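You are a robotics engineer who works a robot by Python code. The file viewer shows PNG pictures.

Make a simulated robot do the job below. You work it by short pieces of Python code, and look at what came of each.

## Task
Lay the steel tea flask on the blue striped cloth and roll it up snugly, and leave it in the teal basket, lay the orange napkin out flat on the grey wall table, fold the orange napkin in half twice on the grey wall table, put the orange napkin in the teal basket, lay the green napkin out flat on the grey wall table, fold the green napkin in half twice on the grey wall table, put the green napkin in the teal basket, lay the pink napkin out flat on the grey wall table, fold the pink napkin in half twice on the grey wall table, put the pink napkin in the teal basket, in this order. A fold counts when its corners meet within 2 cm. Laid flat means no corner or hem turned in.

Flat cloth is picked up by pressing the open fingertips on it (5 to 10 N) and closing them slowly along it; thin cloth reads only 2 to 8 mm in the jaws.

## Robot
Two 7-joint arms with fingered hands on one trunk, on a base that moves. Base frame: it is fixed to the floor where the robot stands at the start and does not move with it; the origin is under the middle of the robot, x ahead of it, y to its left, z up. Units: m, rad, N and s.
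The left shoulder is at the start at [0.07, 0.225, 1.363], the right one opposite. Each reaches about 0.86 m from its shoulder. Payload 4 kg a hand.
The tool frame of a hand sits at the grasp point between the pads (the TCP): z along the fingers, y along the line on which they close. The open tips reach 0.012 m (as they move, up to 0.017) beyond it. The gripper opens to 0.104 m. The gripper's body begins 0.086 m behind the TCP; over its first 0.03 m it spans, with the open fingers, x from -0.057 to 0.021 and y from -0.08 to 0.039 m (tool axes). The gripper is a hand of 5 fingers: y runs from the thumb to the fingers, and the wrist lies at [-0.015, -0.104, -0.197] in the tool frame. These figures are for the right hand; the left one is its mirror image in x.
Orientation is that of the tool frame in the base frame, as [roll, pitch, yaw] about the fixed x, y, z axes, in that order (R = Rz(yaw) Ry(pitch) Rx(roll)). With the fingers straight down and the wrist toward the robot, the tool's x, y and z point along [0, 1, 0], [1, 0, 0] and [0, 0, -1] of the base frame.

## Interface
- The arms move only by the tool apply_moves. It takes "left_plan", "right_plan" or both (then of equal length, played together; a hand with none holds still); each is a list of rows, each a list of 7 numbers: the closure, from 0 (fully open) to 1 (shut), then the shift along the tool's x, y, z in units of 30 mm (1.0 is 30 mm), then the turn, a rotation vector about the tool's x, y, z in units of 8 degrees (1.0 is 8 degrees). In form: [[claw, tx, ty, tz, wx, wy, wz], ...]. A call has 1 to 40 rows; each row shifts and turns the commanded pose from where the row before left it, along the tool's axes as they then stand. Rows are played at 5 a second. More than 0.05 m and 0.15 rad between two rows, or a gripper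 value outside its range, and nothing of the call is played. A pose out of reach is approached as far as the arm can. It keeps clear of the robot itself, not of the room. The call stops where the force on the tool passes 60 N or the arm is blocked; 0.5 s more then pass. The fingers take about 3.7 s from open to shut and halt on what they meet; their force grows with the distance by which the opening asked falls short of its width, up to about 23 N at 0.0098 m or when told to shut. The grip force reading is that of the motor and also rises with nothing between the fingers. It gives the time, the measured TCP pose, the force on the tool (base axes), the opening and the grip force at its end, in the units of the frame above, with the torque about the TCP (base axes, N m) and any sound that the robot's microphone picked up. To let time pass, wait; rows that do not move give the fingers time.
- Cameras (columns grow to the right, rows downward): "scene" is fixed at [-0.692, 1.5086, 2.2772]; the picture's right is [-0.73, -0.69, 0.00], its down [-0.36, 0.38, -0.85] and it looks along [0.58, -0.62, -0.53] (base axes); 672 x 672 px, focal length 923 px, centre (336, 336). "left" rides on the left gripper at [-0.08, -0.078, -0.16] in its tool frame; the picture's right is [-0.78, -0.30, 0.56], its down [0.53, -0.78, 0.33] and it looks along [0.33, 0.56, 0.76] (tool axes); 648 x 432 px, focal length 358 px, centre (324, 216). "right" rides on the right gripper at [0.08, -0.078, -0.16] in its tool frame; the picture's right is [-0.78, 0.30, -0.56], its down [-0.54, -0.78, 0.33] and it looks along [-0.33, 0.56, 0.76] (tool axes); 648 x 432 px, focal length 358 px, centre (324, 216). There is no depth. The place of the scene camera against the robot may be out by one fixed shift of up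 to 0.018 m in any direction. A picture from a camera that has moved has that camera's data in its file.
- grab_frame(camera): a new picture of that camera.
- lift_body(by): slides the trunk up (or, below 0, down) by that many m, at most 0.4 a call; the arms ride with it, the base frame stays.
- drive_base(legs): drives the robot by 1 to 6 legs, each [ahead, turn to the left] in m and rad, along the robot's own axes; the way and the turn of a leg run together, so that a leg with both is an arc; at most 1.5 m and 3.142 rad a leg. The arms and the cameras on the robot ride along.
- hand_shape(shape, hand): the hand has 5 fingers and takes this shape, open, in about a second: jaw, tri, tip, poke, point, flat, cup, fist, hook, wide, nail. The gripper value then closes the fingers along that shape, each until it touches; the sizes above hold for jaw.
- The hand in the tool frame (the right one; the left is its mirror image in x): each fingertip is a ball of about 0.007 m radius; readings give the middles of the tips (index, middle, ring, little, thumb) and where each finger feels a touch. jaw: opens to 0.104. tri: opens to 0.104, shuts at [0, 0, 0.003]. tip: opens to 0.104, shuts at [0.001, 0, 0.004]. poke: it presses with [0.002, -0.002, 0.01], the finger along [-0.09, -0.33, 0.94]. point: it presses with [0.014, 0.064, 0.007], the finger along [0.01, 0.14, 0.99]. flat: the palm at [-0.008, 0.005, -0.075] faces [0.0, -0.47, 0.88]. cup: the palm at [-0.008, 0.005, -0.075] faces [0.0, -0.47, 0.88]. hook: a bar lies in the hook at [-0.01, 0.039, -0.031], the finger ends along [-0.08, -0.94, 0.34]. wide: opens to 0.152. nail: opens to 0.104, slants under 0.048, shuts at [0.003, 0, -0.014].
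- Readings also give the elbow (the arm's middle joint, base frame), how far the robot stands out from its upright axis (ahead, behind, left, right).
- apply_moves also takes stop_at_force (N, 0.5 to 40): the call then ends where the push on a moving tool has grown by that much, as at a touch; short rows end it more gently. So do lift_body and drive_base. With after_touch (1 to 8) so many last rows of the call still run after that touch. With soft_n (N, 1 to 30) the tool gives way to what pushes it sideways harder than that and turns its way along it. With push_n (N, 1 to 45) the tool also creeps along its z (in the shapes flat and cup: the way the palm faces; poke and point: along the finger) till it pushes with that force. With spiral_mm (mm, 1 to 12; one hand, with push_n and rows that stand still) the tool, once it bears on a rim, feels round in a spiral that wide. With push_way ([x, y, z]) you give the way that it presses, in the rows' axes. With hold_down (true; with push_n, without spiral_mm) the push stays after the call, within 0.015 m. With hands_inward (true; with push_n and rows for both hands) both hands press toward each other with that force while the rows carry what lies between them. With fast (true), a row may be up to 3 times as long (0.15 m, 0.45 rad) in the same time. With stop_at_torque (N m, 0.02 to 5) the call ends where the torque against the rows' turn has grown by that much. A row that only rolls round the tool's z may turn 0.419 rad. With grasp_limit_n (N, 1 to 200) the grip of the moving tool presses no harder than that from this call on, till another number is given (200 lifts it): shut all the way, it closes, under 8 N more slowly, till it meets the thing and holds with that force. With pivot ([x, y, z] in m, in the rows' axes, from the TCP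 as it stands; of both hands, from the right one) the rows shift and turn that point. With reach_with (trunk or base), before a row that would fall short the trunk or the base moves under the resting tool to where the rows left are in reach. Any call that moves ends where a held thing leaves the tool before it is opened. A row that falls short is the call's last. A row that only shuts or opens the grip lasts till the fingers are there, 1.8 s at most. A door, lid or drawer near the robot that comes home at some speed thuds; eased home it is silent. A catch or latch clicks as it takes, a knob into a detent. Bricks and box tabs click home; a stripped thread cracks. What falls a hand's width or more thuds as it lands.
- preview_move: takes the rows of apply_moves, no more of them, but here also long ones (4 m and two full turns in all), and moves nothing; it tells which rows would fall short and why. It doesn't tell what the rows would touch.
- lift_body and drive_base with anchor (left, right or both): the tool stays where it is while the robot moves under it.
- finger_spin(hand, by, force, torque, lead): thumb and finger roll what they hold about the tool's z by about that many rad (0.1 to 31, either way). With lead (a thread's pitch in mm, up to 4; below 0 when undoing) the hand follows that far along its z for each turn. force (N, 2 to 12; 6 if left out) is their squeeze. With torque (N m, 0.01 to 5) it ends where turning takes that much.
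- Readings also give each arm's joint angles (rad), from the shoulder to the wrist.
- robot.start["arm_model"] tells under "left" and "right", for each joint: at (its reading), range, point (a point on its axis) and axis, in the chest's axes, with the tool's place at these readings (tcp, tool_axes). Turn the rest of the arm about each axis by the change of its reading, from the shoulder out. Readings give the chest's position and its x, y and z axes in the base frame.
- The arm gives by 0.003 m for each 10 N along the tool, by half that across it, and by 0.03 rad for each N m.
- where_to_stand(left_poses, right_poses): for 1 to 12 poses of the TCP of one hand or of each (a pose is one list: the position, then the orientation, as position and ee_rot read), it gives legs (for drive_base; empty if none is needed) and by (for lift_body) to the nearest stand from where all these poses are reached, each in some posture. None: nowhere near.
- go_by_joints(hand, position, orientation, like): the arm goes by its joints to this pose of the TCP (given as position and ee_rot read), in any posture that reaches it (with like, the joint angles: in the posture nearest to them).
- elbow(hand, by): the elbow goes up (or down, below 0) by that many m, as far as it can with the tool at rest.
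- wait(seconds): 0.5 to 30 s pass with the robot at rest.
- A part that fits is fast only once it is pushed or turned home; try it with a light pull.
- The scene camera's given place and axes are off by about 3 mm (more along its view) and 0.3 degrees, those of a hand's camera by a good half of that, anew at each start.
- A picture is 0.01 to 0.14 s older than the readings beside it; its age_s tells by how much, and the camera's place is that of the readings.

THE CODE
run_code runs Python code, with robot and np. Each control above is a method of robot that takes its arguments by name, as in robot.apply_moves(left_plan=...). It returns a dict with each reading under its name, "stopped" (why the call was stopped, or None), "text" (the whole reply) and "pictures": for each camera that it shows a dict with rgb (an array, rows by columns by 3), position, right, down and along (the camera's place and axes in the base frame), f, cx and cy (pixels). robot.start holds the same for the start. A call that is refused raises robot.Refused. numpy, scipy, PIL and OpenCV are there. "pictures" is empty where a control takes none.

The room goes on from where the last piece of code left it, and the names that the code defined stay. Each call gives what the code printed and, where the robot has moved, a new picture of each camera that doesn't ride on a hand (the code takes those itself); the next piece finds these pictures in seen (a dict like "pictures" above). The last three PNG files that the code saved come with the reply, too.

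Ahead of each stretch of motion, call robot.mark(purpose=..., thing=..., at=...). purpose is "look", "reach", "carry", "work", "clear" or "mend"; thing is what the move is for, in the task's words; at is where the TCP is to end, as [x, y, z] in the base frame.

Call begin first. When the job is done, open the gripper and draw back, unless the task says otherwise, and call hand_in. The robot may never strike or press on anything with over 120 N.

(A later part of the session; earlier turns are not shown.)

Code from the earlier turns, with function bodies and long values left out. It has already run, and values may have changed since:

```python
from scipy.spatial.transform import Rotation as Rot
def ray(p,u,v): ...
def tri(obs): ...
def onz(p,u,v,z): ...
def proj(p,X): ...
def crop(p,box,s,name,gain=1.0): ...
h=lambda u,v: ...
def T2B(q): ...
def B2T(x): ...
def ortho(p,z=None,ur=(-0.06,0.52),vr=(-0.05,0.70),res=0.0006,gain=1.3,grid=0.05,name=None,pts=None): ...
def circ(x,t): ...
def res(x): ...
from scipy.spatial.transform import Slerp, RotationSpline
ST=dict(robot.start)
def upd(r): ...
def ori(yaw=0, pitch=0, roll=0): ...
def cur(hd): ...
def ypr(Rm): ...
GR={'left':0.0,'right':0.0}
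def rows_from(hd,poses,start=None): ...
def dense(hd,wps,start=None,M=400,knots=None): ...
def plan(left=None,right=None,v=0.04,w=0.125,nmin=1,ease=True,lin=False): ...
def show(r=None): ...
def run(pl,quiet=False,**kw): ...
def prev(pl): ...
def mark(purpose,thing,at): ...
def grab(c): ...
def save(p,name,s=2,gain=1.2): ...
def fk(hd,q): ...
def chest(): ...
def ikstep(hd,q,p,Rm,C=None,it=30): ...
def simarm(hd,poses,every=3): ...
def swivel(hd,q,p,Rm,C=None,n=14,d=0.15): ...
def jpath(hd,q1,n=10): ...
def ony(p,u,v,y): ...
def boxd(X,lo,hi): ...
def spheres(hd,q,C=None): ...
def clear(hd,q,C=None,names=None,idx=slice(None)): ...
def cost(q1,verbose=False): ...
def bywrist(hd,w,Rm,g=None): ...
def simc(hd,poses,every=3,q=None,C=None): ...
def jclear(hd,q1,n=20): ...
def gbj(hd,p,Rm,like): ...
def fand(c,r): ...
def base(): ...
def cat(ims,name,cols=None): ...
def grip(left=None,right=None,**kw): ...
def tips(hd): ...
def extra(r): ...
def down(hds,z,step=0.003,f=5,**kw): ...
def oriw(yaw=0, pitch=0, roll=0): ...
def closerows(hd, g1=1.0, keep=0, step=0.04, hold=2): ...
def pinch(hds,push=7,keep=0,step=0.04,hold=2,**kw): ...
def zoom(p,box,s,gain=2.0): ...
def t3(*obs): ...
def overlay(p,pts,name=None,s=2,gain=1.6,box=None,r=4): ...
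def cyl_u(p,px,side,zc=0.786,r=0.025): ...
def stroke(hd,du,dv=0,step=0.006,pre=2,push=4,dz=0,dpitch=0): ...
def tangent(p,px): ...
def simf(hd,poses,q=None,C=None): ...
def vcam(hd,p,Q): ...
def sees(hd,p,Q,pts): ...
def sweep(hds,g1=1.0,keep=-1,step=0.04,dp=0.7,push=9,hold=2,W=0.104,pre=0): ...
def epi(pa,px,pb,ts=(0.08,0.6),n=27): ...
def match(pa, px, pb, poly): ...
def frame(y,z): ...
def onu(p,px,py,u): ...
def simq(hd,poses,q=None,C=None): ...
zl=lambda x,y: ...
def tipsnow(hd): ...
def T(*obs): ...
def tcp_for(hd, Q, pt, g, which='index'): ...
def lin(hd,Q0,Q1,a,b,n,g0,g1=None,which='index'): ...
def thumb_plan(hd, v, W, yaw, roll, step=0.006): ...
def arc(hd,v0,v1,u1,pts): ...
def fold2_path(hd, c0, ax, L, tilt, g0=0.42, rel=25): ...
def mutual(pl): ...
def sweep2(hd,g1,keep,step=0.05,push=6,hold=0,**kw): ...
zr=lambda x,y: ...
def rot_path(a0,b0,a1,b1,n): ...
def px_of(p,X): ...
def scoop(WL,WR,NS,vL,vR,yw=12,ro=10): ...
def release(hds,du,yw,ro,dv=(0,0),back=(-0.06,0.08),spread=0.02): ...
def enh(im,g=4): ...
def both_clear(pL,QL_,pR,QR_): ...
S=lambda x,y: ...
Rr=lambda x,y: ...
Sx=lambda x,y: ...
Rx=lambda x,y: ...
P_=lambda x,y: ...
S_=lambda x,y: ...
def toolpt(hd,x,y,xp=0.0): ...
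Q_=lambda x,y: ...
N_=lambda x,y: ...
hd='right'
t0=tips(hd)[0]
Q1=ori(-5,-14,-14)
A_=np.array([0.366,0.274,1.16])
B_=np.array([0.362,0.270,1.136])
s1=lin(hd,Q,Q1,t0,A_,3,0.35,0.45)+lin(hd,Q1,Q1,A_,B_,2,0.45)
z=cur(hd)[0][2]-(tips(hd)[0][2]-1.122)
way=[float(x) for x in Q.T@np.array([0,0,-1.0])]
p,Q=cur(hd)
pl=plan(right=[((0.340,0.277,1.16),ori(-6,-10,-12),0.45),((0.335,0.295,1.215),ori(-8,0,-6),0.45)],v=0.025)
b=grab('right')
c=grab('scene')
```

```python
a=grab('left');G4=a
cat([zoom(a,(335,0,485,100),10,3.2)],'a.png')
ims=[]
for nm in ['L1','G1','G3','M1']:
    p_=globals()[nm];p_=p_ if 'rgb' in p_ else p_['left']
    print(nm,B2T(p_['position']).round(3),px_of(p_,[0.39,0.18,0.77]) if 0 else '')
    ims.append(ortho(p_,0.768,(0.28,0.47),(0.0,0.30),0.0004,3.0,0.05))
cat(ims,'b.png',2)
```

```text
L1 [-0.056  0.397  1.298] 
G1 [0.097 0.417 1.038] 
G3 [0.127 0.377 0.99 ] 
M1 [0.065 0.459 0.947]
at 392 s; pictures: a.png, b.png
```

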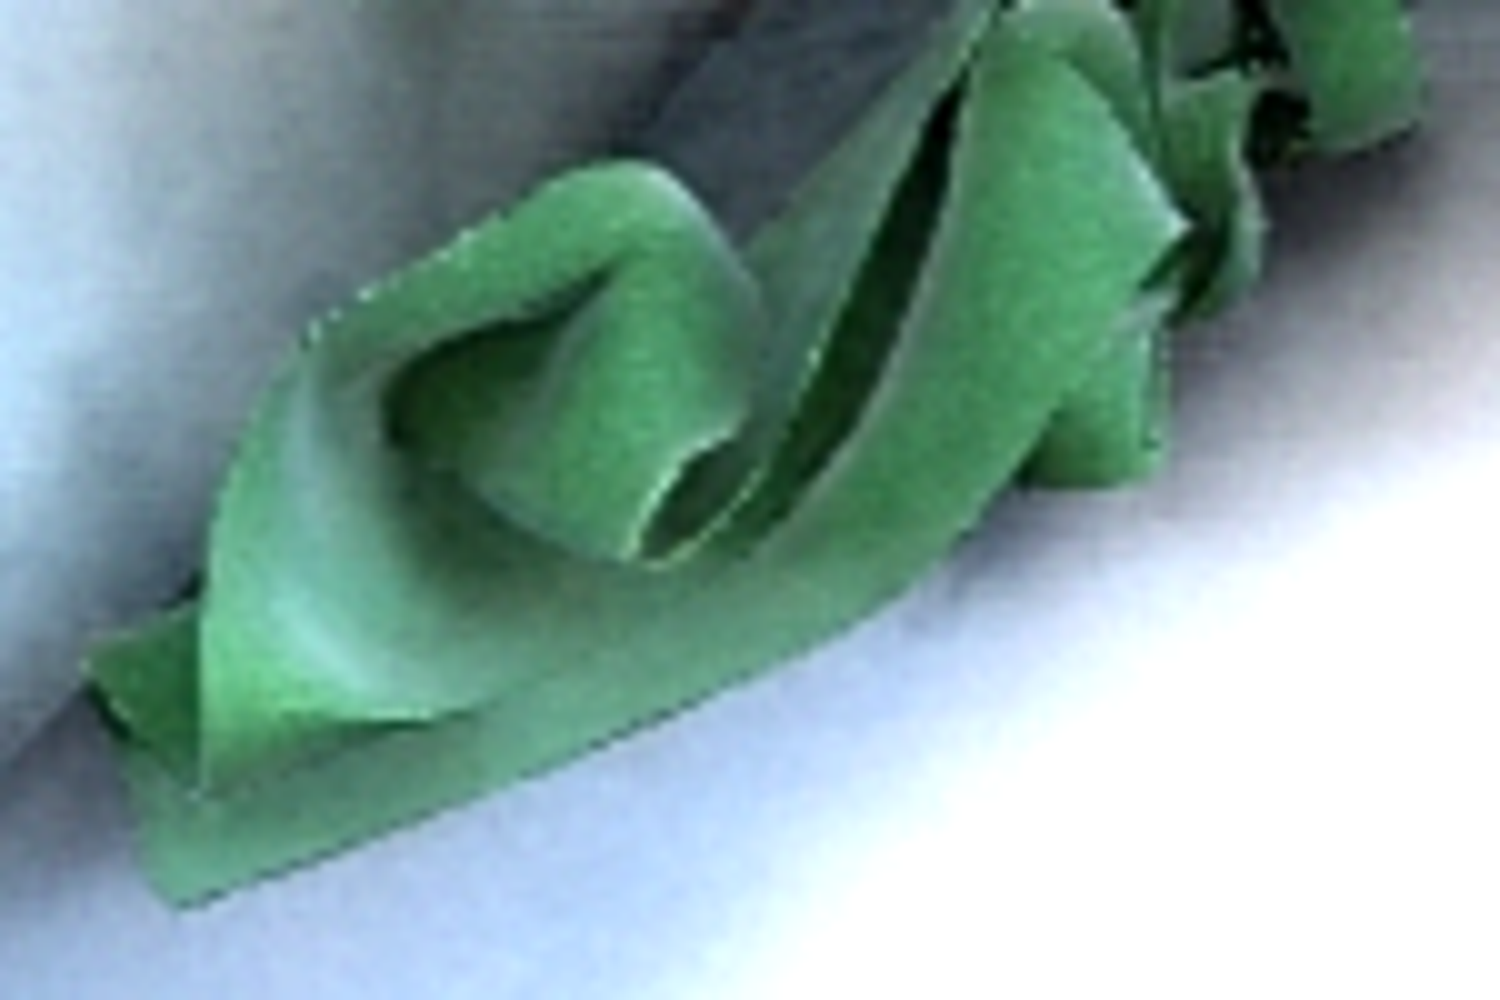

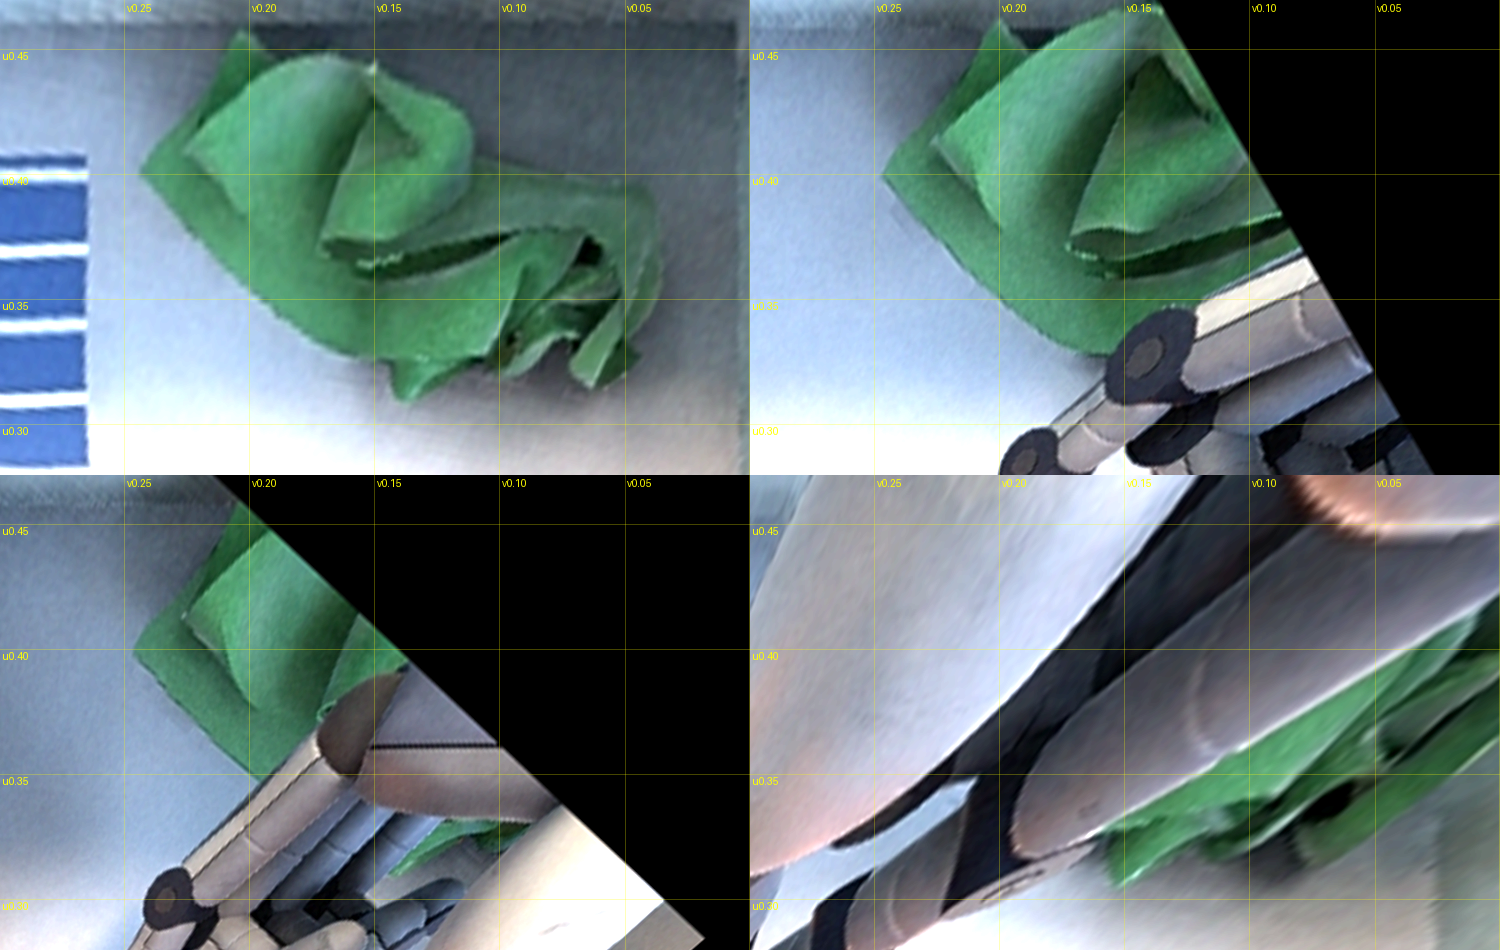

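```python
def gp(nm):
    p_=globals()[nm];return p_ if 'rgb' in p_ else p_['left']
def opx(p_,x,y,z=0.768,ur=(0.28,0.47),vr=(0.0,0.30),res=0.0004):
    uv=proj(p_,T2B(np.array([ur[1]-y*res,vr[1]-x*res,z])));return (p_,float(uv[0]),float(uv[1]))
A4=lambda x,y:(G4,335+x/10,y/10)
print('K1',T(opx(gp('L1'),140,174),opx(gp('G1'),882-750,175),opx(gp('G3'),133,652-475),A4(180,910)))
print('K2',T(opx(gp('L1'),186,150),opx(gp('G1'),933-750,142),opx(gp('G3'),183,615-475),A4(203,795)))
print('far fold',T(opx(gp('L1'),241,31),opx(gp('G1'),998-750,25),A4(82,660)))
print('loop',T(opx(gp('L1'),320,245),opx(gp('G1'),1068-750,243),A4(632,555)))
print(B2T(G4['position']))
cat([ortho(G4,0.763,(0.30,0.47),(0.10,0.28),0.0002,3.2,0.02),ortho(gp('G3'),0.763,(0.30,0.47),(0.10,0.28),0.0002,3.2,0.02)],'b.png')
```

```text
K1 (array([0.41  , 0.2413, 0.7583]), array([0.0009, 0.0007, 0.0007, 0.0006]))
K2 (array([0.4143, 0.2256, 0.766 ]), array([0.0022, 0.0008, 0.0014, 0.0006]))
far fold (array([0.4551, 0.2044, 0.7711]), array([0.0004, 0.0009, 0.0005]))
loop (array([0.3723, 0.173 , 0.7691]), array([0.0011, 0.0006, 0.0012]))
[0.0324 0.5418 1.0256]
at 392 s; pictures: b.png
```

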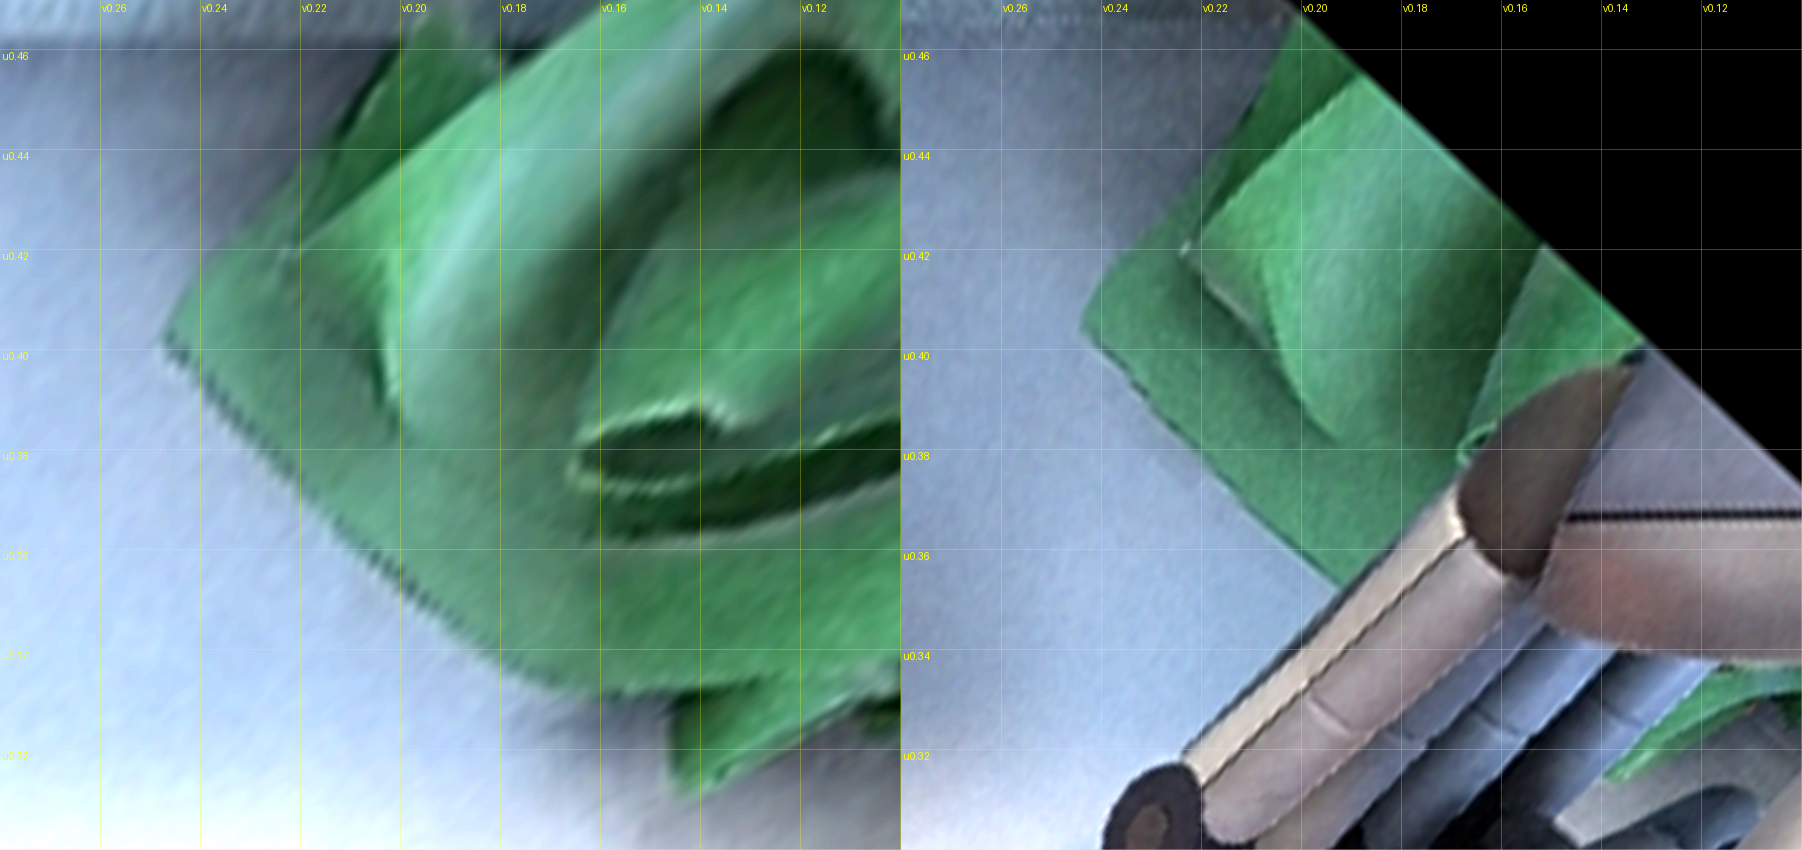

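```python
F_=np.array([0.397,0.2235,0.768])
Qf=ori(0,-6,-8);pf=tcp_for('right',Qf,F_,0.5)
way=[((0.25,0.295,1.235),ori(-3,15,-2),0.5),((0.155,0.29,1.19),ori(3,35,0),0.5),((0.135,0.28,1.05),ori(5,35,0),0.5),((0.17,0.262,0.92),ori(4,24,-2),0.5),((0.29,0.238,0.85),ori(2,6,-6),0.5),(pf+[-0.004,0,0.04],Qf,0.5)]
pl=plan(right=way,v=0.045)
simc('right',pl['right'],every=2);mutual(pl);prev(pl)
```

```text
0 tcp [0.317 0.295 1.221] elb [0.085 0.038 1.322] [ 1.74  0.3  -1.35  1.46  1.01 -1.71  1.16] 0.0 {'wall': 0.015, 'back': 0.07, 'basket': 0.034}
2 tcp [0.246 0.295 1.235] elb [ 0.071 -0.008  1.322] [ 1.74  0.44 -1.34  1.93  0.9  -1.76  1.39] 0.0 {'wall': -0.018, 'basket': 0.049}
4 tcp [0.174 0.292 1.21 ] elb [ 0.066 -0.025  1.308] [ 1.71  0.5  -1.43  2.35  0.66 -1.87  1.63] 0.0001 {'wall': -0.021, 'basket': 0.055}
6 tcp [0.143 0.287 1.146] elb [ 0.069 -0.025  1.27 ] [ 1.6   0.5  -1.67  2.51  0.31 -1.93  1.77] 0.0038 {'wall': -0.024, 'shelf': 0.062, 'basket': 0.022}
8 tcp [0.135 0.281 1.059] elb [ 0.065 -0.028  1.221] [ 1.45  0.51 -1.94  2.49 -0.01 -1.89  1.87] 0.0 {'wall': -0.02, 'shelf': 0.024, 'basket': 0.035}
10 tcp [0.147 0.271 0.974] elb [ 0.055 -0.037  1.19 ] [ 1.34  0.53 -2.05  2.33 -0.07 -1.73  1.93] 0.0 {'wall': -0.01, 'shelf': 0.038, 'basket': 0.06}
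12 tcp [0.188 0.257 0.901] elb [ 0.05  -0.041  1.181] [ 1.31  0.55 -2.06  2.09  0.05 -1.46  1.92] 0.0 {'wall': -0.005}
14 tcp [0.265 0.243 0.862] elb [ 0.062 -0.024  1.193] [ 1.36  0.49 -2.02  1.74  0.35 -1.15  1.74] 0.0001 {'wall': -0.016, 'shelf': 0.054, 'basket': 0.073}
16 tcp [0.341 0.228 0.824] elb [0.08  0.032 1.188] [ 1.36  0.31 -2.02  1.21  0.82 -0.89  1.36] 0.0 {'wall': 0.01, 'back': 0.039, 'shelf': -0.019, 'basket': 0.014, 'table': 0.049}
17 tcp [0.361 0.224 0.815] elb [0.082 0.055 1.179] [ 1.33  0.24 -2.01  1.02  0.97 -0.85  1.19] 0.0001 {'wall': 0.031, 'back': 0.018, 'shelf': -0.027, 'basket': 0.014, 'table': 0.037}
right min clear {'wall': -0.024, 'back': 0.018, 'shelf': -0.027, 'basket': 0.014, 'table': 0.037, 'fan': 0.376}
between arms 0.139
18 rows: ['right hand would fall short: row 7, 8 (row 7: joint 4 at its end (1 is at the shoulder); short by 0.032 m and 0.017 rad; another posture of the arm reaches the last pose; with reach_with the robot looks for a place from which the rows are in reach)']
at 392 s; pictures: scene
```

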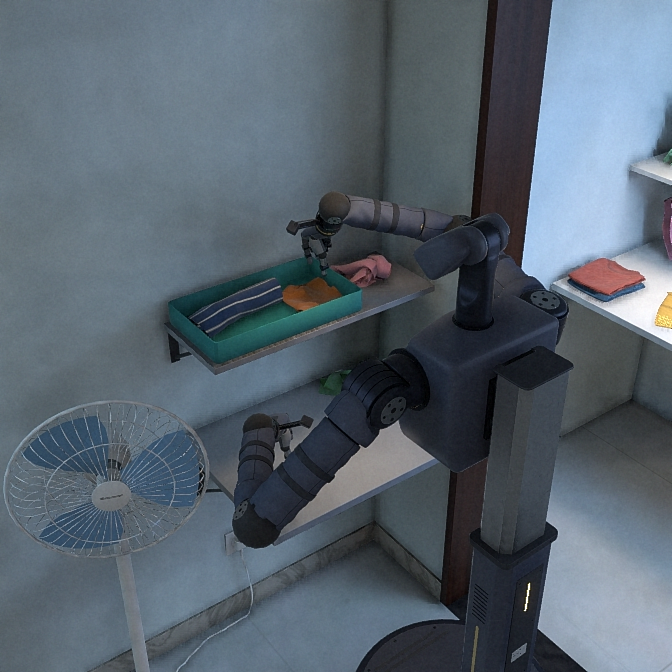

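```python
def trial(way,hd='right',v=0.045,q=None,C=None,ev=0):
    pl=plan(**{hd:way},v=v)
    Qs,e,el,mn=simq(hd,pl[hd],q,C)
    print(len(Qs),'err',round(e,4),'elb',el.round(3),mn,'q4max',Qs[:,3].max().round(2),'q6',Qs[:,5].min().round(2),Qs[:,5].max().round(2))
    return pl
for vv,yw,pi in [(0.36,-10,35),(0.40,-10,35),(0.40,-25,35),(0.40,-10,50),(0.36,-25,50)]:
    way=[((0.26,0.295+(vv-0.295)*0.6,1.235),ori(yw*0.7,pi*0.5,-2),0.5),((0.155,vv,1.19),ori(yw,pi,0),0.5),((0.135,vv,1.05),ori(yw,pi,0),0.5),((0.17,vv-0.03,0.91),ori(yw*0.7,pi*0.8,-2),0.5),((0.29,0.28,0.84),ori(yw*0.3,10,-6),0.5),(pf+[-0.004,0,0.04],Qf,0.5)]
    print(vv,yw,pi);pl=trial(way);mutual(pl)
```

```text
0.36 -10 35
19 err 0.0003 elb [0.097 0.103 1.235] {'wall': 0.017, 'back': 0.018, 'shelf': -0.033, 'basket': -0.003, 'table': 0.037, 'fan': 0.28} q4max 2.21 q6 -2.01 -0.6
between arms 0.05
0.4 -10 35
19 err 0.0003 elb [0.096 0.101 1.234] {'wall': 0.03, 'back': 0.017, 'shelf': -0.033, 'basket': -0.003, 'table': 0.037, 'fan': 0.24} q4max 2.08 q6 -2.01 -0.61
between arms 0.012
0.4 -25 35
20 err 0.0002 elb [0.097 0.105 1.237] {'wall': 0.034, 'back': 0.018, 'shelf': -0.033, 'basket': -0.004, 'table': 0.037, 'fan': 0.207} q4max 1.89 q6 -2.01 -0.59
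between arms -0.011
0.4 -10 50
22 err 0.0261 elb [0.097 0.106 1.237] {'wall': 0.028, 'back': 0.017, 'shelf': -0.033, 'basket': -0.004, 'table': 0.037, 'fan': 0.237} q4max 2.08 q6 -2.01 -0.59
between arms 0.007
0.36 -25 50
22 err 0.0432 elb [0.097 0.106 1.237] {'wall': 0.029, 'back': 0.017, 'shelf': -0.033, 'basket': -0.004, 'table': 0.037, 'fan': 0.24} q4max 2.01 q6 -2.01 -0.59
between arms 0.01
at 392 s; pictures: none, as the robot has not moved
```

```python
def swivel(hd,q,p,Q,dz,C=None):
    q=np.array(q,float);z0=ikstep(hd,q,p,Q,C)[2][3][2];z=z0
    for it in range(300):
        # numeric null-space direction
        x,X,pts,_=fk(hd,q);J=np.zeros((6,7));E=np.zeros(7)
        for k in range(7):
            d=q.copy();d[k]+=1e-5;x2,X2,p2,_=fk(hd,d);J[:3,k]=(x2-x)/1e-5;J[3:,k]=Rot.from_matrix(X2@X.T).as_rotvec()/1e-5;E[k]=(p2[3][2]-pts[3][2])/1e-5
        n=np.linalg.svd(J)[2][-1];n=n*np.sign(n@E)*np.sign(dz)
        q2,e,pts=ikstep(hd,q+0.03*n,p,Q,C)
        if e>1e-3 or (pts[3][2]-z)*np.sign(dz)<2e-4: break
        q=q2;z=pts[3][2]
        if abs(z-z0)>=abs(dz):break
    return q,z-z0
def poses(hd,start,way,v=0.045):
    out=[];p0,Q0=start
    for w_ in way:
        p1,Q1=np.array(w_[0],float),w_[1];n=max(1,int(np.ceil(max(np.linalg.norm(p1-p0)/0.02,Rot.from_matrix(Q0.T@Q1).magnitude()/0.08))));sl=Slerp([0,1],Rot.from_matrix([Q0,Q1]))
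        out+=[(p0+(p1-p0)*(i+1)/n,sl((i+1)/n).as_matrix(),0.5) for i in range(n)];p0,Q0=p1,Q1
    return out
for P1,Q1_,dz in [((0.29,0.33,1.24),ori(0,40,0),-0.2),((0.27,0.34,1.24),ori(0,55,0),-0.25),((0.27,0.34,1.25),ori(10,60,0),-0.3)]:
    s=poses('right',cur('right'),[(P1,Q1_)]);Qs,e,el,mn=simq('right',s);print('leg1',round(e,4),el.round(3),mn)
    q,d=swivel('right',Qs[-1],np.array(P1),Q1_,dz);print(' swivel',round(d,3),q.round(2),ikstep('right',q,np.array(P1),Q1_)[2][3].round(3),clear('right',q))
    way=[((0.16,0.35,1.2),ori(0,55,0)),((0.14,0.35,1.05),ori(0,48,0)),((0.17,0.32,0.92),ori(0,30,-2)),((0.29,0.26,0.84),ori(0,10,-6)),(pf,Qf)]
    s=poses('right',(np.array(P1),Q1_),way);Qs,e,el,mn=simq('right',s,q);print(' leg2',round(e,4),el.round(3),mn,'q4',Qs[:,3].max().round(2),'q6',Qs[:,5].min().round(2),Qs[-1].round(2))
```

```text
leg1 0.0 [0.078 0.005 1.307] {'wall': -0.014, 'back': 0.057, 'shelf': 0.079, 'basket': 0.017, 'table': 0.429, 'fan': 0.347}
 swivel -0.201 [ 1.03  0.11 -0.8   1.99 -0.17 -1.71  0.78] [0.058 0.095 1.106] {'wall': 0.077, 'back': 0.115, 'shelf': 0.079, 'basket': 0.017, 'table': 0.291, 'fan': 0.347}
 leg2 0.0 [0.03  0.076 1.065] {'wall': 0.058, 'back': 0.014, 'shelf': 0.024, 'basket': 0.01, 'table': -0.003, 'fan': 0.317} q4 2.34 q6 -1.88 [ 0.89  0.17 -1.13  0.85  0.4  -1.01  0.78]
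leg1 0.0 [0.083 0.018 1.302] {'wall': -0.008, 'back': 0.058, 'shelf': 0.069, 'basket': 0.007, 'table': 0.419, 'fan': 0.328}
 swivel -0.25 [ 0.83  0.08 -0.86  2.1  -0.53 -1.51  0.77] [0.021 0.103 1.051] {'wall': 0.1, 'back': 0.147, 'shelf': 0.069, 'basket': 0.007, 'table': 0.236, 'fan': 0.328}
 leg2 0.0 [0.019 0.087 1.05 ] {'wall': 0.08, 'back': 0.014, 'shelf': 0.024, 'basket': 0.004, 'table': -0.003, 'fan': 0.317} q4 2.34 q6 -1.73 [ 0.82  0.13 -0.94  0.85  0.26 -1.04  0.69]
leg1 0.0 [ 0.07  -0.023  1.276] {'wall': -0.024, 'back': 0.057, 'shelf': 0.076, 'basket': 0.014, 'table': 0.426, 'fan': 0.359}
 swivel -0.288 [ 0.47 -0.24 -0.48  2.16 -0.45 -1.04  0.22] [-0.073  0.199  0.988] {'wall': 0.233, 'back': 0.151, 'shelf': 0.076, 'basket': 0.014, 'table': 0.184, 'fan': 0.359}
 leg2 0.0 [-0.013  0.145  1.019] {'wall': 0.153, 'back': 0.014, 'shelf': 0.024, 'basket': 0.008, 'table': -0.003, 'fan': 0.317} q4 2.34 q6 -1.17 [ 0.67 -0.07 -0.33  0.85 -0.18 -1.05  0.37]
at 392 s; pictures: none, as the robot has not moved
```

```python
for P1,Q1_,dz in [((0.31,0.37,1.255),ori(-8,32,0),-0.25),((0.31,0.39,1.26),ori(-5,38,0),-0.27),((0.32,0.36,1.25),ori(-15,30,0),-0.25)]:
    s=poses('right',cur('right'),[(P1,Q1_)]);Qs,e,el,mn=simq('right',s);print('leg1',round(e,4),el.round(3),mn,Qs[-1].round(2))
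    q=Qs[-1];mx=0
    for k in range(5):
        q,d=swivel('right',q,np.array(P1),Q1_,dz/5);print('   sw',round(d,3),q[5].round(2),ikstep('right',q,np.array(P1),Q1_)[2][3].round(3),clear('right',q,names=['wall','shelf']))
    way=[((0.16,0.36,1.225),ori(0,50,0)),((0.125,0.35,1.06),ori(0,46,0)),((0.16,0.32,0.92),ori(0,30,-2)),((0.29,0.26,0.84),ori(0,10,-6)),(pf,Qf)]
    s=poses('right',(np.array(P1),Q1_),way);Qs,e,el,mn=simq('right',s,q);print(' leg2',round(e,4),el.round(3),mn,'q4',Qs[:,3].max().round(2),'q6',Qs[:,5].min().round(2),Qs[-1].round(2))
    ql=ST['left_joint angles'];cl,rl=spheres('left',ql)[:2]
    print(' mutual',min((np.linalg.norm(cl[:,None]-spheres('right',q_)[0][None],axis=2)-rl[:,None]-spheres('right',q_)[1][None]).min() for q_ in Qs).round(3))
```

```text
leg1 0.0 [0.088 0.075 1.333] {'wall': 0.029, 'back': 0.056, 'shelf': 0.092, 'basket': 0.03, 'table': 0.442, 'fan': 0.301} [ 1.78  0.19 -1.49  1.69  0.58 -1.71  1.52]
   sw -0.051 -1.79 [0.096 0.084 1.282] {'wall': 0.059, 'shelf': 0.101}
   sw -0.052 -1.85 [0.096 0.104 1.23 ] {'wall': 0.079, 'shelf': 0.101}
   sw -0.05 -1.86 [0.086 0.136 1.18 ] {'wall': 0.112, 'shelf': 0.096}
   sw -0.051 -1.81 [0.058 0.191 1.129] {'wall': 0.17, 'shelf': 0.101}
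   sw -0.027 -1.69 [0.018 0.252 1.102] {'wall': 0.231, 'shelf': 0.101}
 leg2 0.0 [0.007 0.103 1.035] {'wall': 0.106, 'back': 0.014, 'shelf': 0.035, 'basket': 0.028, 'table': -0.003, 'fan': 0.301} q4 2.34 q6 -1.7 [ 0.76  0.08 -0.73  0.85  0.12 -1.05  0.59]
 mutual 0.085
leg1 0.0 [0.089 0.083 1.332] {'wall': 0.03, 'back': 0.056, 'shelf': 0.091, 'basket': 0.029, 'table': 0.441, 'fan': 0.285} [ 1.77  0.16 -1.53  1.71  0.47 -1.68  1.55]
   sw -0.057 -1.75 [0.097 0.092 1.275] {'wall': 0.067, 'shelf': 0.101}
   sw -0.054 -1.79 [0.095 0.111 1.221] {'wall': 0.086, 'shelf': 0.101}
   sw -0.056 -1.78 [0.081 0.146 1.164] {'wall': 0.122, 'shelf': 0.095}
   sw -0.056 -1.68 [0.041 0.21  1.108] {'wall': 0.192, 'shelf': 0.101}
   sw -0.018 -1.57 [0.008 0.255 1.09 ] {'wall': 0.237, 'shelf': 0.101}
 leg2 0.0 [0.005 0.106 1.033] {'wall': 0.111, 'back': 0.014, 'shelf': 0.035, 'basket': 0.027, 'table': -0.003, 'fan': 0.287} q4 2.34 q6 -1.65 [ 0.75  0.06 -0.69  0.85  0.09 -1.06  0.57]
 mutual 0.085
leg1 0.0 [0.089 0.089 1.335] {'wall': 0.031, 'back': 0.056, 'shelf': 0.091, 'basket': 0.029, 'table': 0.441, 'fan': 0.297} [ 1.78  0.14 -1.5   1.59  0.61 -1.77  1.55]
   sw -0.052 -1.86 [0.097 0.098 1.283] {'wall': 0.073, 'shelf': 0.098}
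   sw -0.053 -1.92 [0.096 0.119 1.23 ] {'wall': 0.094, 'shelf': 0.098}
   sw -0.053 -1.92 [0.083 0.154 1.178] {'wall': 0.13, 'shelf': 0.098}
   sw -0.05 -1.82 [0.048 0.218 1.128] {'wall': 0.197, 'shelf': 0.098}
   sw -0.013 -1.74 [0.024 0.253 1.114] {'wall': 0.229, 'shelf': 0.098}
 leg2 0.0 [0.008 0.101 1.037] {'wall': 0.103, 'back': 0.014, 'shelf': 0.035, 'basket': 0.023, 'table': -0.003, 'fan': 0.296} q4 2.34 q6 -1.74 [ 0.77  0.08 -0.76  0.85  0.14 -1.05  0.6 ]
 mutual 0.085
at 392 s; pictures: none, as the robot has not moved
```

```python
mark('reach','green napkin',pf)
pl=plan(right=[((0.328,0.335,1.24),ori(-10,14,-2),0.5),((0.31,0.375,1.255),ori(-8,32,0),0.5)],v=0.04)
print(simq('right',pl['right'])[1:])
r=run(pl)
r=upd(robot.elbow(hand='right',by=-0.19));show()
way=[((0.17,0.36,1.228),ori(0,50,0),0.5),((0.125,0.35,1.07),ori(0,46,0),0.5),((0.155,0.32,0.925),ori(0,30,-2),0.5),((0.27,0.262,0.85),ori(0,10,-6),0.5)]
pl=plan(right=way,v=0.045)
simc('right',pl['right'],every=3);mutual(pl);prev(pl)
```

```text
(np.float64(1.5375994327718535e-05), array([0.0884, 0.0793, 1.3353]), {'wall': 0.033, 'back': 0.053, 'shelf': 0.095, 'basket': 0.033, 'table': 0.445, 'fan': 0.297})
left p [0.1458 0.5121 0.869 ] ypr [-35.9  11.8 -14.1] w 0.0513 gf 0.0 F [-0.6 -0.  -0.9] elb [-0.198  0.808  1.05 ] q [0.122, 0.88, -0.529, 1.969, 1.07, -0.707, -0.024]
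right p [0.311  0.3742 1.2547] ypr [-8.  31.8  0.1] w 0.0519 gf 0.0 F [-0.6 -0.6  0.9] elb [0.095 0.077 1.34 ] q [1.798, 0.182, -1.504, 1.7, 0.599, -1.716, 1.548]
stopped None clock 393.9 chest [-0.3006  0.3328  1.2644]
 err right [ 0.001  -0.0008 -0.0003] 0.2
left p [0.146  0.5122 0.8691] ypr [-35.9  11.8 -14.1] w 0.0513 gf 0.3 F [-0.9 -1.4 -0.2] elb [-0.198  0.809  1.05 ] q [0.124, 0.881, -0.531, 1.97, 1.07, -0.707, -0.021]
right p [0.3112 0.3743 1.2542] ypr [-7.9 32.1 -0.2] w 0.0519 gf 0.1 F [-1.5 -1.8  0.6] elb [0.078 0.169 1.147] q [1.161, -0.117, -0.787, 1.702, -0.225, -1.859, 0.796]
stopped None clock 395.6 chest [-0.3006  0.3329  1.2638]
0 tcp [0.289 0.372 1.254] elb [0.069 0.163 1.138] [ 1.13 -0.1  -0.81  1.78 -0.25 -1.87  0.8 ] 0.0 {'basket': 0.036}
3 tcp [0.167 0.359 1.225] elb [0.045 0.117 1.085] [ 0.97  0.05 -1.13  2.3  -0.52 -1.98  0.86] 0.0001 {}
6 tcp [0.127 0.352 1.099] elb [-0.009  0.069  1.023] [ 0.74  0.2  -1.42  2.33 -0.74 -1.93  1.09] 0.0 {'shelf': 0.05, 'basket': 0.048}
9 tcp [0.14  0.333 0.968] elb [-0.051  0.017  1.003] [ 0.59  0.36 -1.44  2.17 -0.63 -1.72  1.32] 0.0 {'shelf': 0.054, 'basket': 0.075}
12 tcp [0.213 0.288 0.872] elb [-0.041 -0.01   1.022] [ 0.64  0.44 -1.29  1.88 -0.2  -1.44  1.3 ] 0.0001 {}
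14 tcp [0.27  0.262 0.85 ] elb [-0.017 -0.006  1.04 ] [ 0.74  0.43 -1.22  1.65  0.04 -1.31  1.18] 0.0 {'wall': 0.065, 'shelf': 0.058, 'basket': 0.078, 'table': 0.068}
right min clear {'wall': 0.065, 'back': 0.113, 'shelf': 0.04, 'basket': 0.036, 'table': 0.068, 'fan': 0.299}
between arms 0.085
15 rows: ['every row is in reach']
at 396 s; pictures: scene
```

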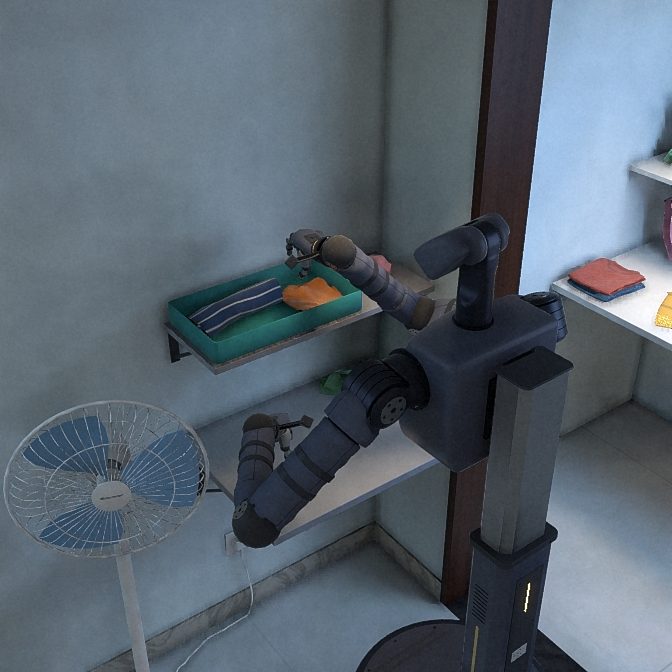

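```python
way=[((0.175,0.365,1.235),ori(0,56,0),0.5),((0.13,0.352,1.07),ori(0,50,0),0.5),((0.158,0.32,0.925),ori(0,31,-2),0.5),((0.285,0.255,0.845),ori(0,8,-6),0.5)]
pl=plan(right=way,v=0.045)
print(simq('right',pl['right'])[1:])
r=run(pl)
b=grab('right');G5=b;save(b,'b.png',2,1.8)
```

```text
(np.float64(6.68688119850955e-05), array([-0.0091, -0.0045,  1.0477]), {'wall': 0.057, 'back': 0.105, 'shelf': 0.035, 'basket': 0.035, 'table': 0.065, 'fan': 0.297})
left p [0.1456 0.5121 0.869 ] ypr [-35.9  11.8 -14.1] w 0.0513 gf 0.1 F [-0.1 -0.1  0. ] elb [-0.198  0.809  1.05 ] q [0.122, 0.881, -0.531, 1.97, 1.07, -0.705, -0.023]
right p [0.2834 0.2553 0.8454] ypr [ 0.1  7.7 -5.7] w 0.0519 gf 0.1 F [-2.  -0.7  0.3] elb [-0.033  0.01   1.014] q [0.618, 0.372, -1.014, 1.618, 0.009, -1.292, 0.997]
stopped None clock 399.3 chest [-0.3009  0.3328  1.2639]
 err right [-0.0016  0.0003  0.0004] 0.4
at 399 s; pictures: scene, b.png
```

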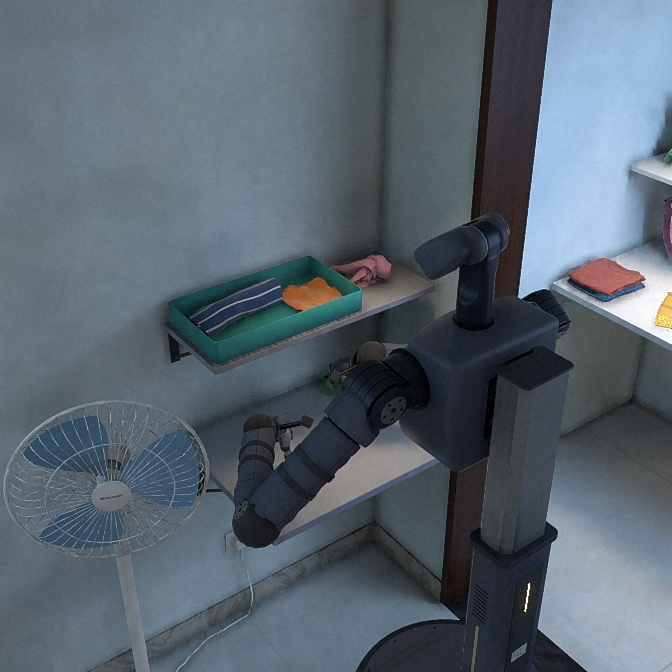

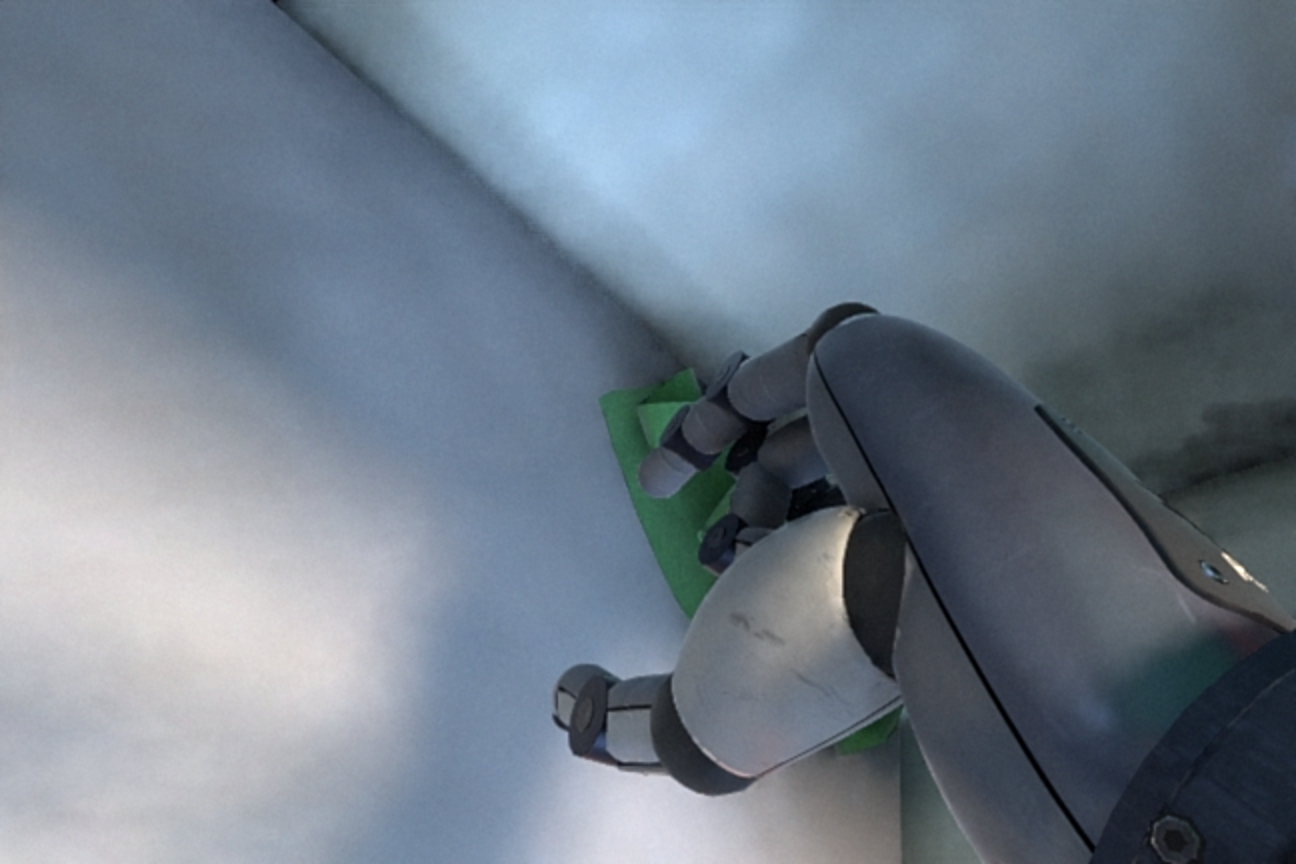

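```python
print('K1',B2T(onz(G5,599/2,398/2,0.762)),'K2',T((G5,636/2,406/2),A4(203,795)),'hem',[B2T(onz(G5,x/2,y/2,0.762)).round(3) for x,y in[(610,440),(625,480)]])
hd='right'
F_=np.array([0.3975,0.2235,0.768]);pf=tcp_for('right',Qf,F_,0.5)
pl=plan(right=[(pf+[-0.012,0.004,0.038],ori(0,-3,-8),0.5),(pf+[0,0,0.012],Qf,0.5)],v=0.03)
print(simq('right',pl['right'])[1:])
r=run(pl,quiet=True)
r=down(hd,pf[2]-0.002,step=0.004,f=5);print(tips(hd)[[0,4]])
b=grab('right');a=grab('left')
cat([zoom(b,(200,150,440,350),4,2.2),zoom(a,(320,0,500,130),5,2.5)],'b.png')
```

```text
K1 [0.4072 0.2429 0.762 ] K2 (array([0.4171, 0.2237, 0.7636]), array([0., 0.])) hem [array([0.391, 0.23 , 0.762]), array([0.377, 0.216, 0.762])]
(np.float64(6.387108774545489e-05), array([0.0221, 0.0792, 1.0553]), {'wall': 0.066, 'back': 0.013, 'shelf': 0.012, 'basket': 0.036, 'table': 0.009, 'fan': 0.4})
left p [0.1456 0.5122 0.8691] ypr [-35.9  12.  -14.1] w 0.0513 gf 0.1 F [ 0.1 -0.7 -0.8] elb [-0.198  0.809  1.05 ] q [0.124, 0.881, -0.531, 1.97, 1.072, -0.707, -0.023]
right p [0.3658 0.2243 0.7758] ypr [-0.5 -5.5 -8.1] w 0.0519 gf 0.1 F [0.3 0.5 1.2] elb [0.022 0.079 1.047] q [0.815, 0.157, -0.956, 0.899, 0.257, -1.054, 0.726]
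stopped stopped in row 4 (right hand): the force on the tool changed by as much as was asked; the commanded pose now lies on the row's line, as far along as the tool got clock 402.3 chest [-0.301   0.3329  1.2639]
 err right [ 0.0004 -0.0005  0.0028] 0.5
[[0.3978 0.2226 0.7693]
 [0.3311 0.2244 0.7758]]
at 402 s; pictures: scene, b.png
```

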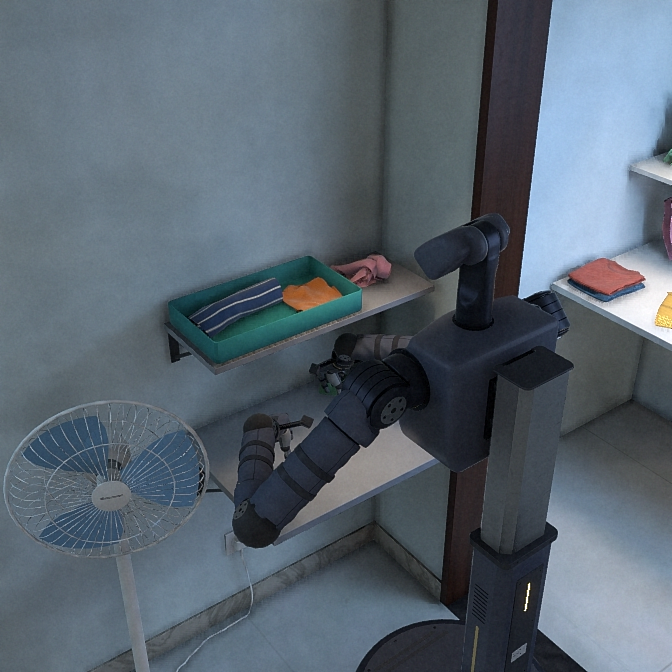

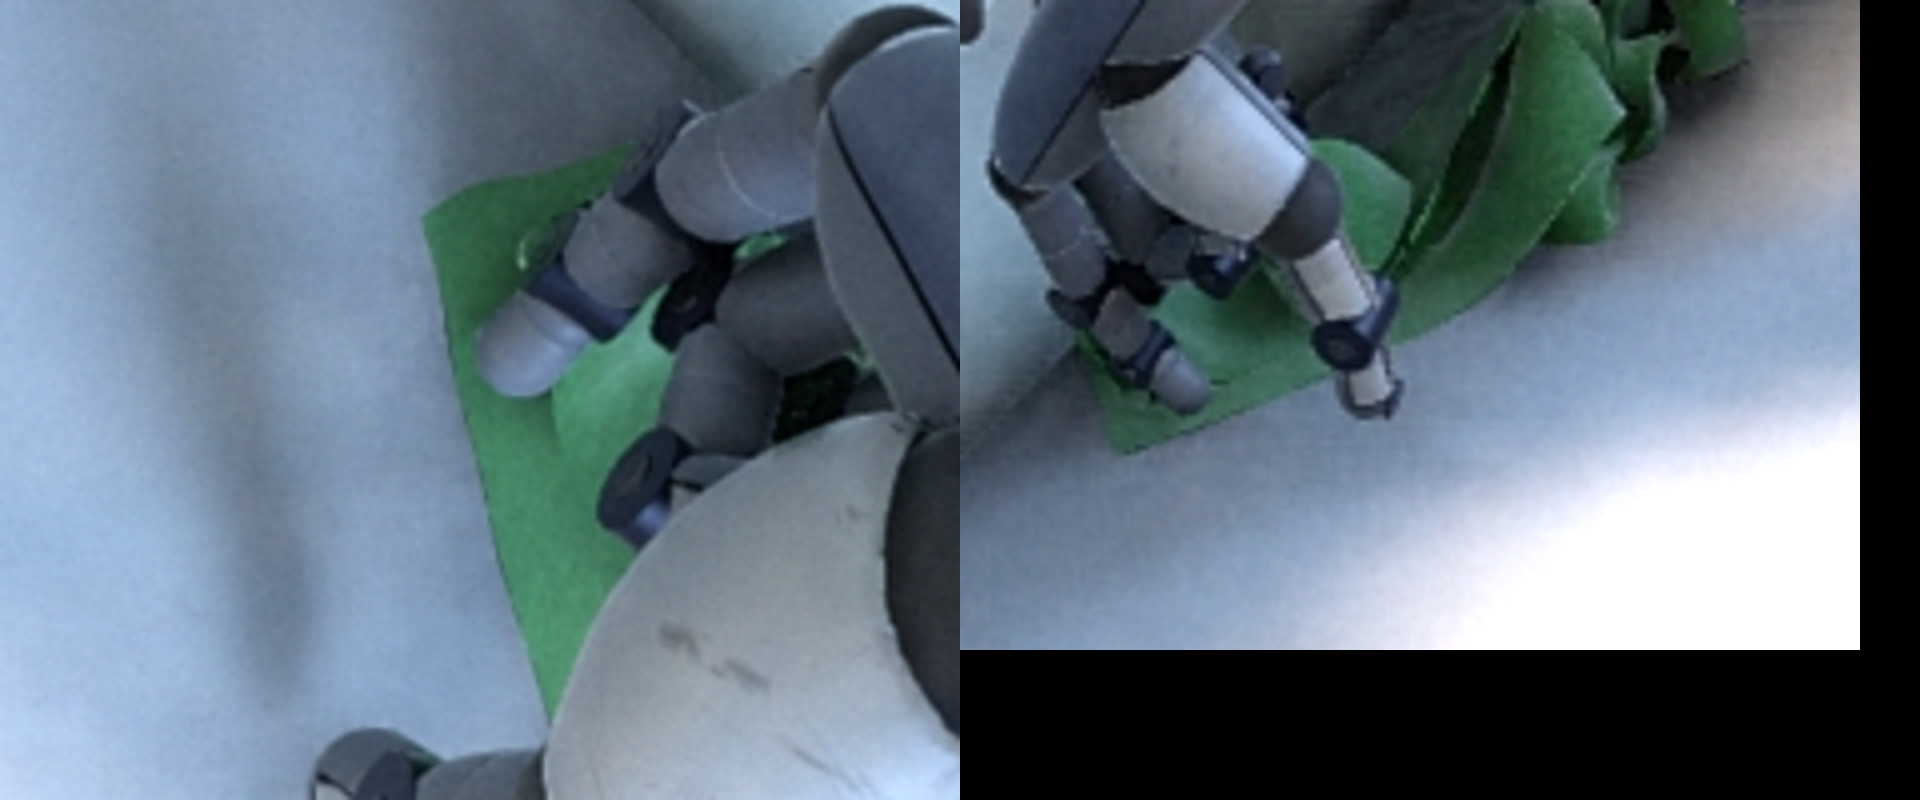

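```python
p,Q=cur(hd);z=p[2];off=p-tips(hd)[0];off[2]=0
W=lambda u,v:np.array([u,v,z])+off
pl=plan(right=[(W(0.386,0.275),Q),(W(0.34,0.325),Q),(W(0.26,0.342),Q),(W(0.17,0.342),Q)],v=0.016)
pl[hd]=[(p,Q,GR[hd])]*2+pl[hd]
print(len(pl[hd]),simq(hd,pl[hd])[1:]);mutual(pl)
mark('carry','green napkin',W(0.005,0.342))
way=[float(x) for x in Q.T@np.array([0,0,-1.0])]
r=run(pl,push_n=6.5,push_way=way);print(tips(hd)[[0,4]])
b=grab('right');a=grab('left')
save(a,'a.png',2,1.6);save(b,'b.png',2,1.6)
```

```text
22 (np.float64(7.830707593565254e-05), array([-0.0762,  0.0761,  0.9743]), {'wall': 0.086, 'back': 0.013, 'shelf': 0.041, 'basket': 0.066, 'table': -0.002, 'fan': 0.298})
between arms 0.008
left p [0.1455 0.5121 0.8693] ypr [-35.9  12.  -14.1] w 0.0513 gf 0.0 F [ 1.  -0.  -0.4] elb [-0.198  0.809  1.05 ] q [0.124, 0.881, -0.531, 1.97, 1.072, -0.707, -0.023]
right p [0.138  0.3437 0.7756] ypr [-0.4 -5.4 -8.1] w 0.0502 gf 0.2 F [ 3.1 -1.1  6.6] elb [-0.084  0.08   0.967] q [0.414, 0.154, -1.112, 1.632, -0.117, -1.555, 1.082]
stopped None clock 407.2 chest [-0.3012  0.3329  1.264 ]
 err right [-0.     -0.     -0.0002] 0.1
[[0.1696 0.3422 0.7683]
 [0.1033 0.3437 0.7756]]
at 407 s; pictures: scene, a.png, b.png
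```

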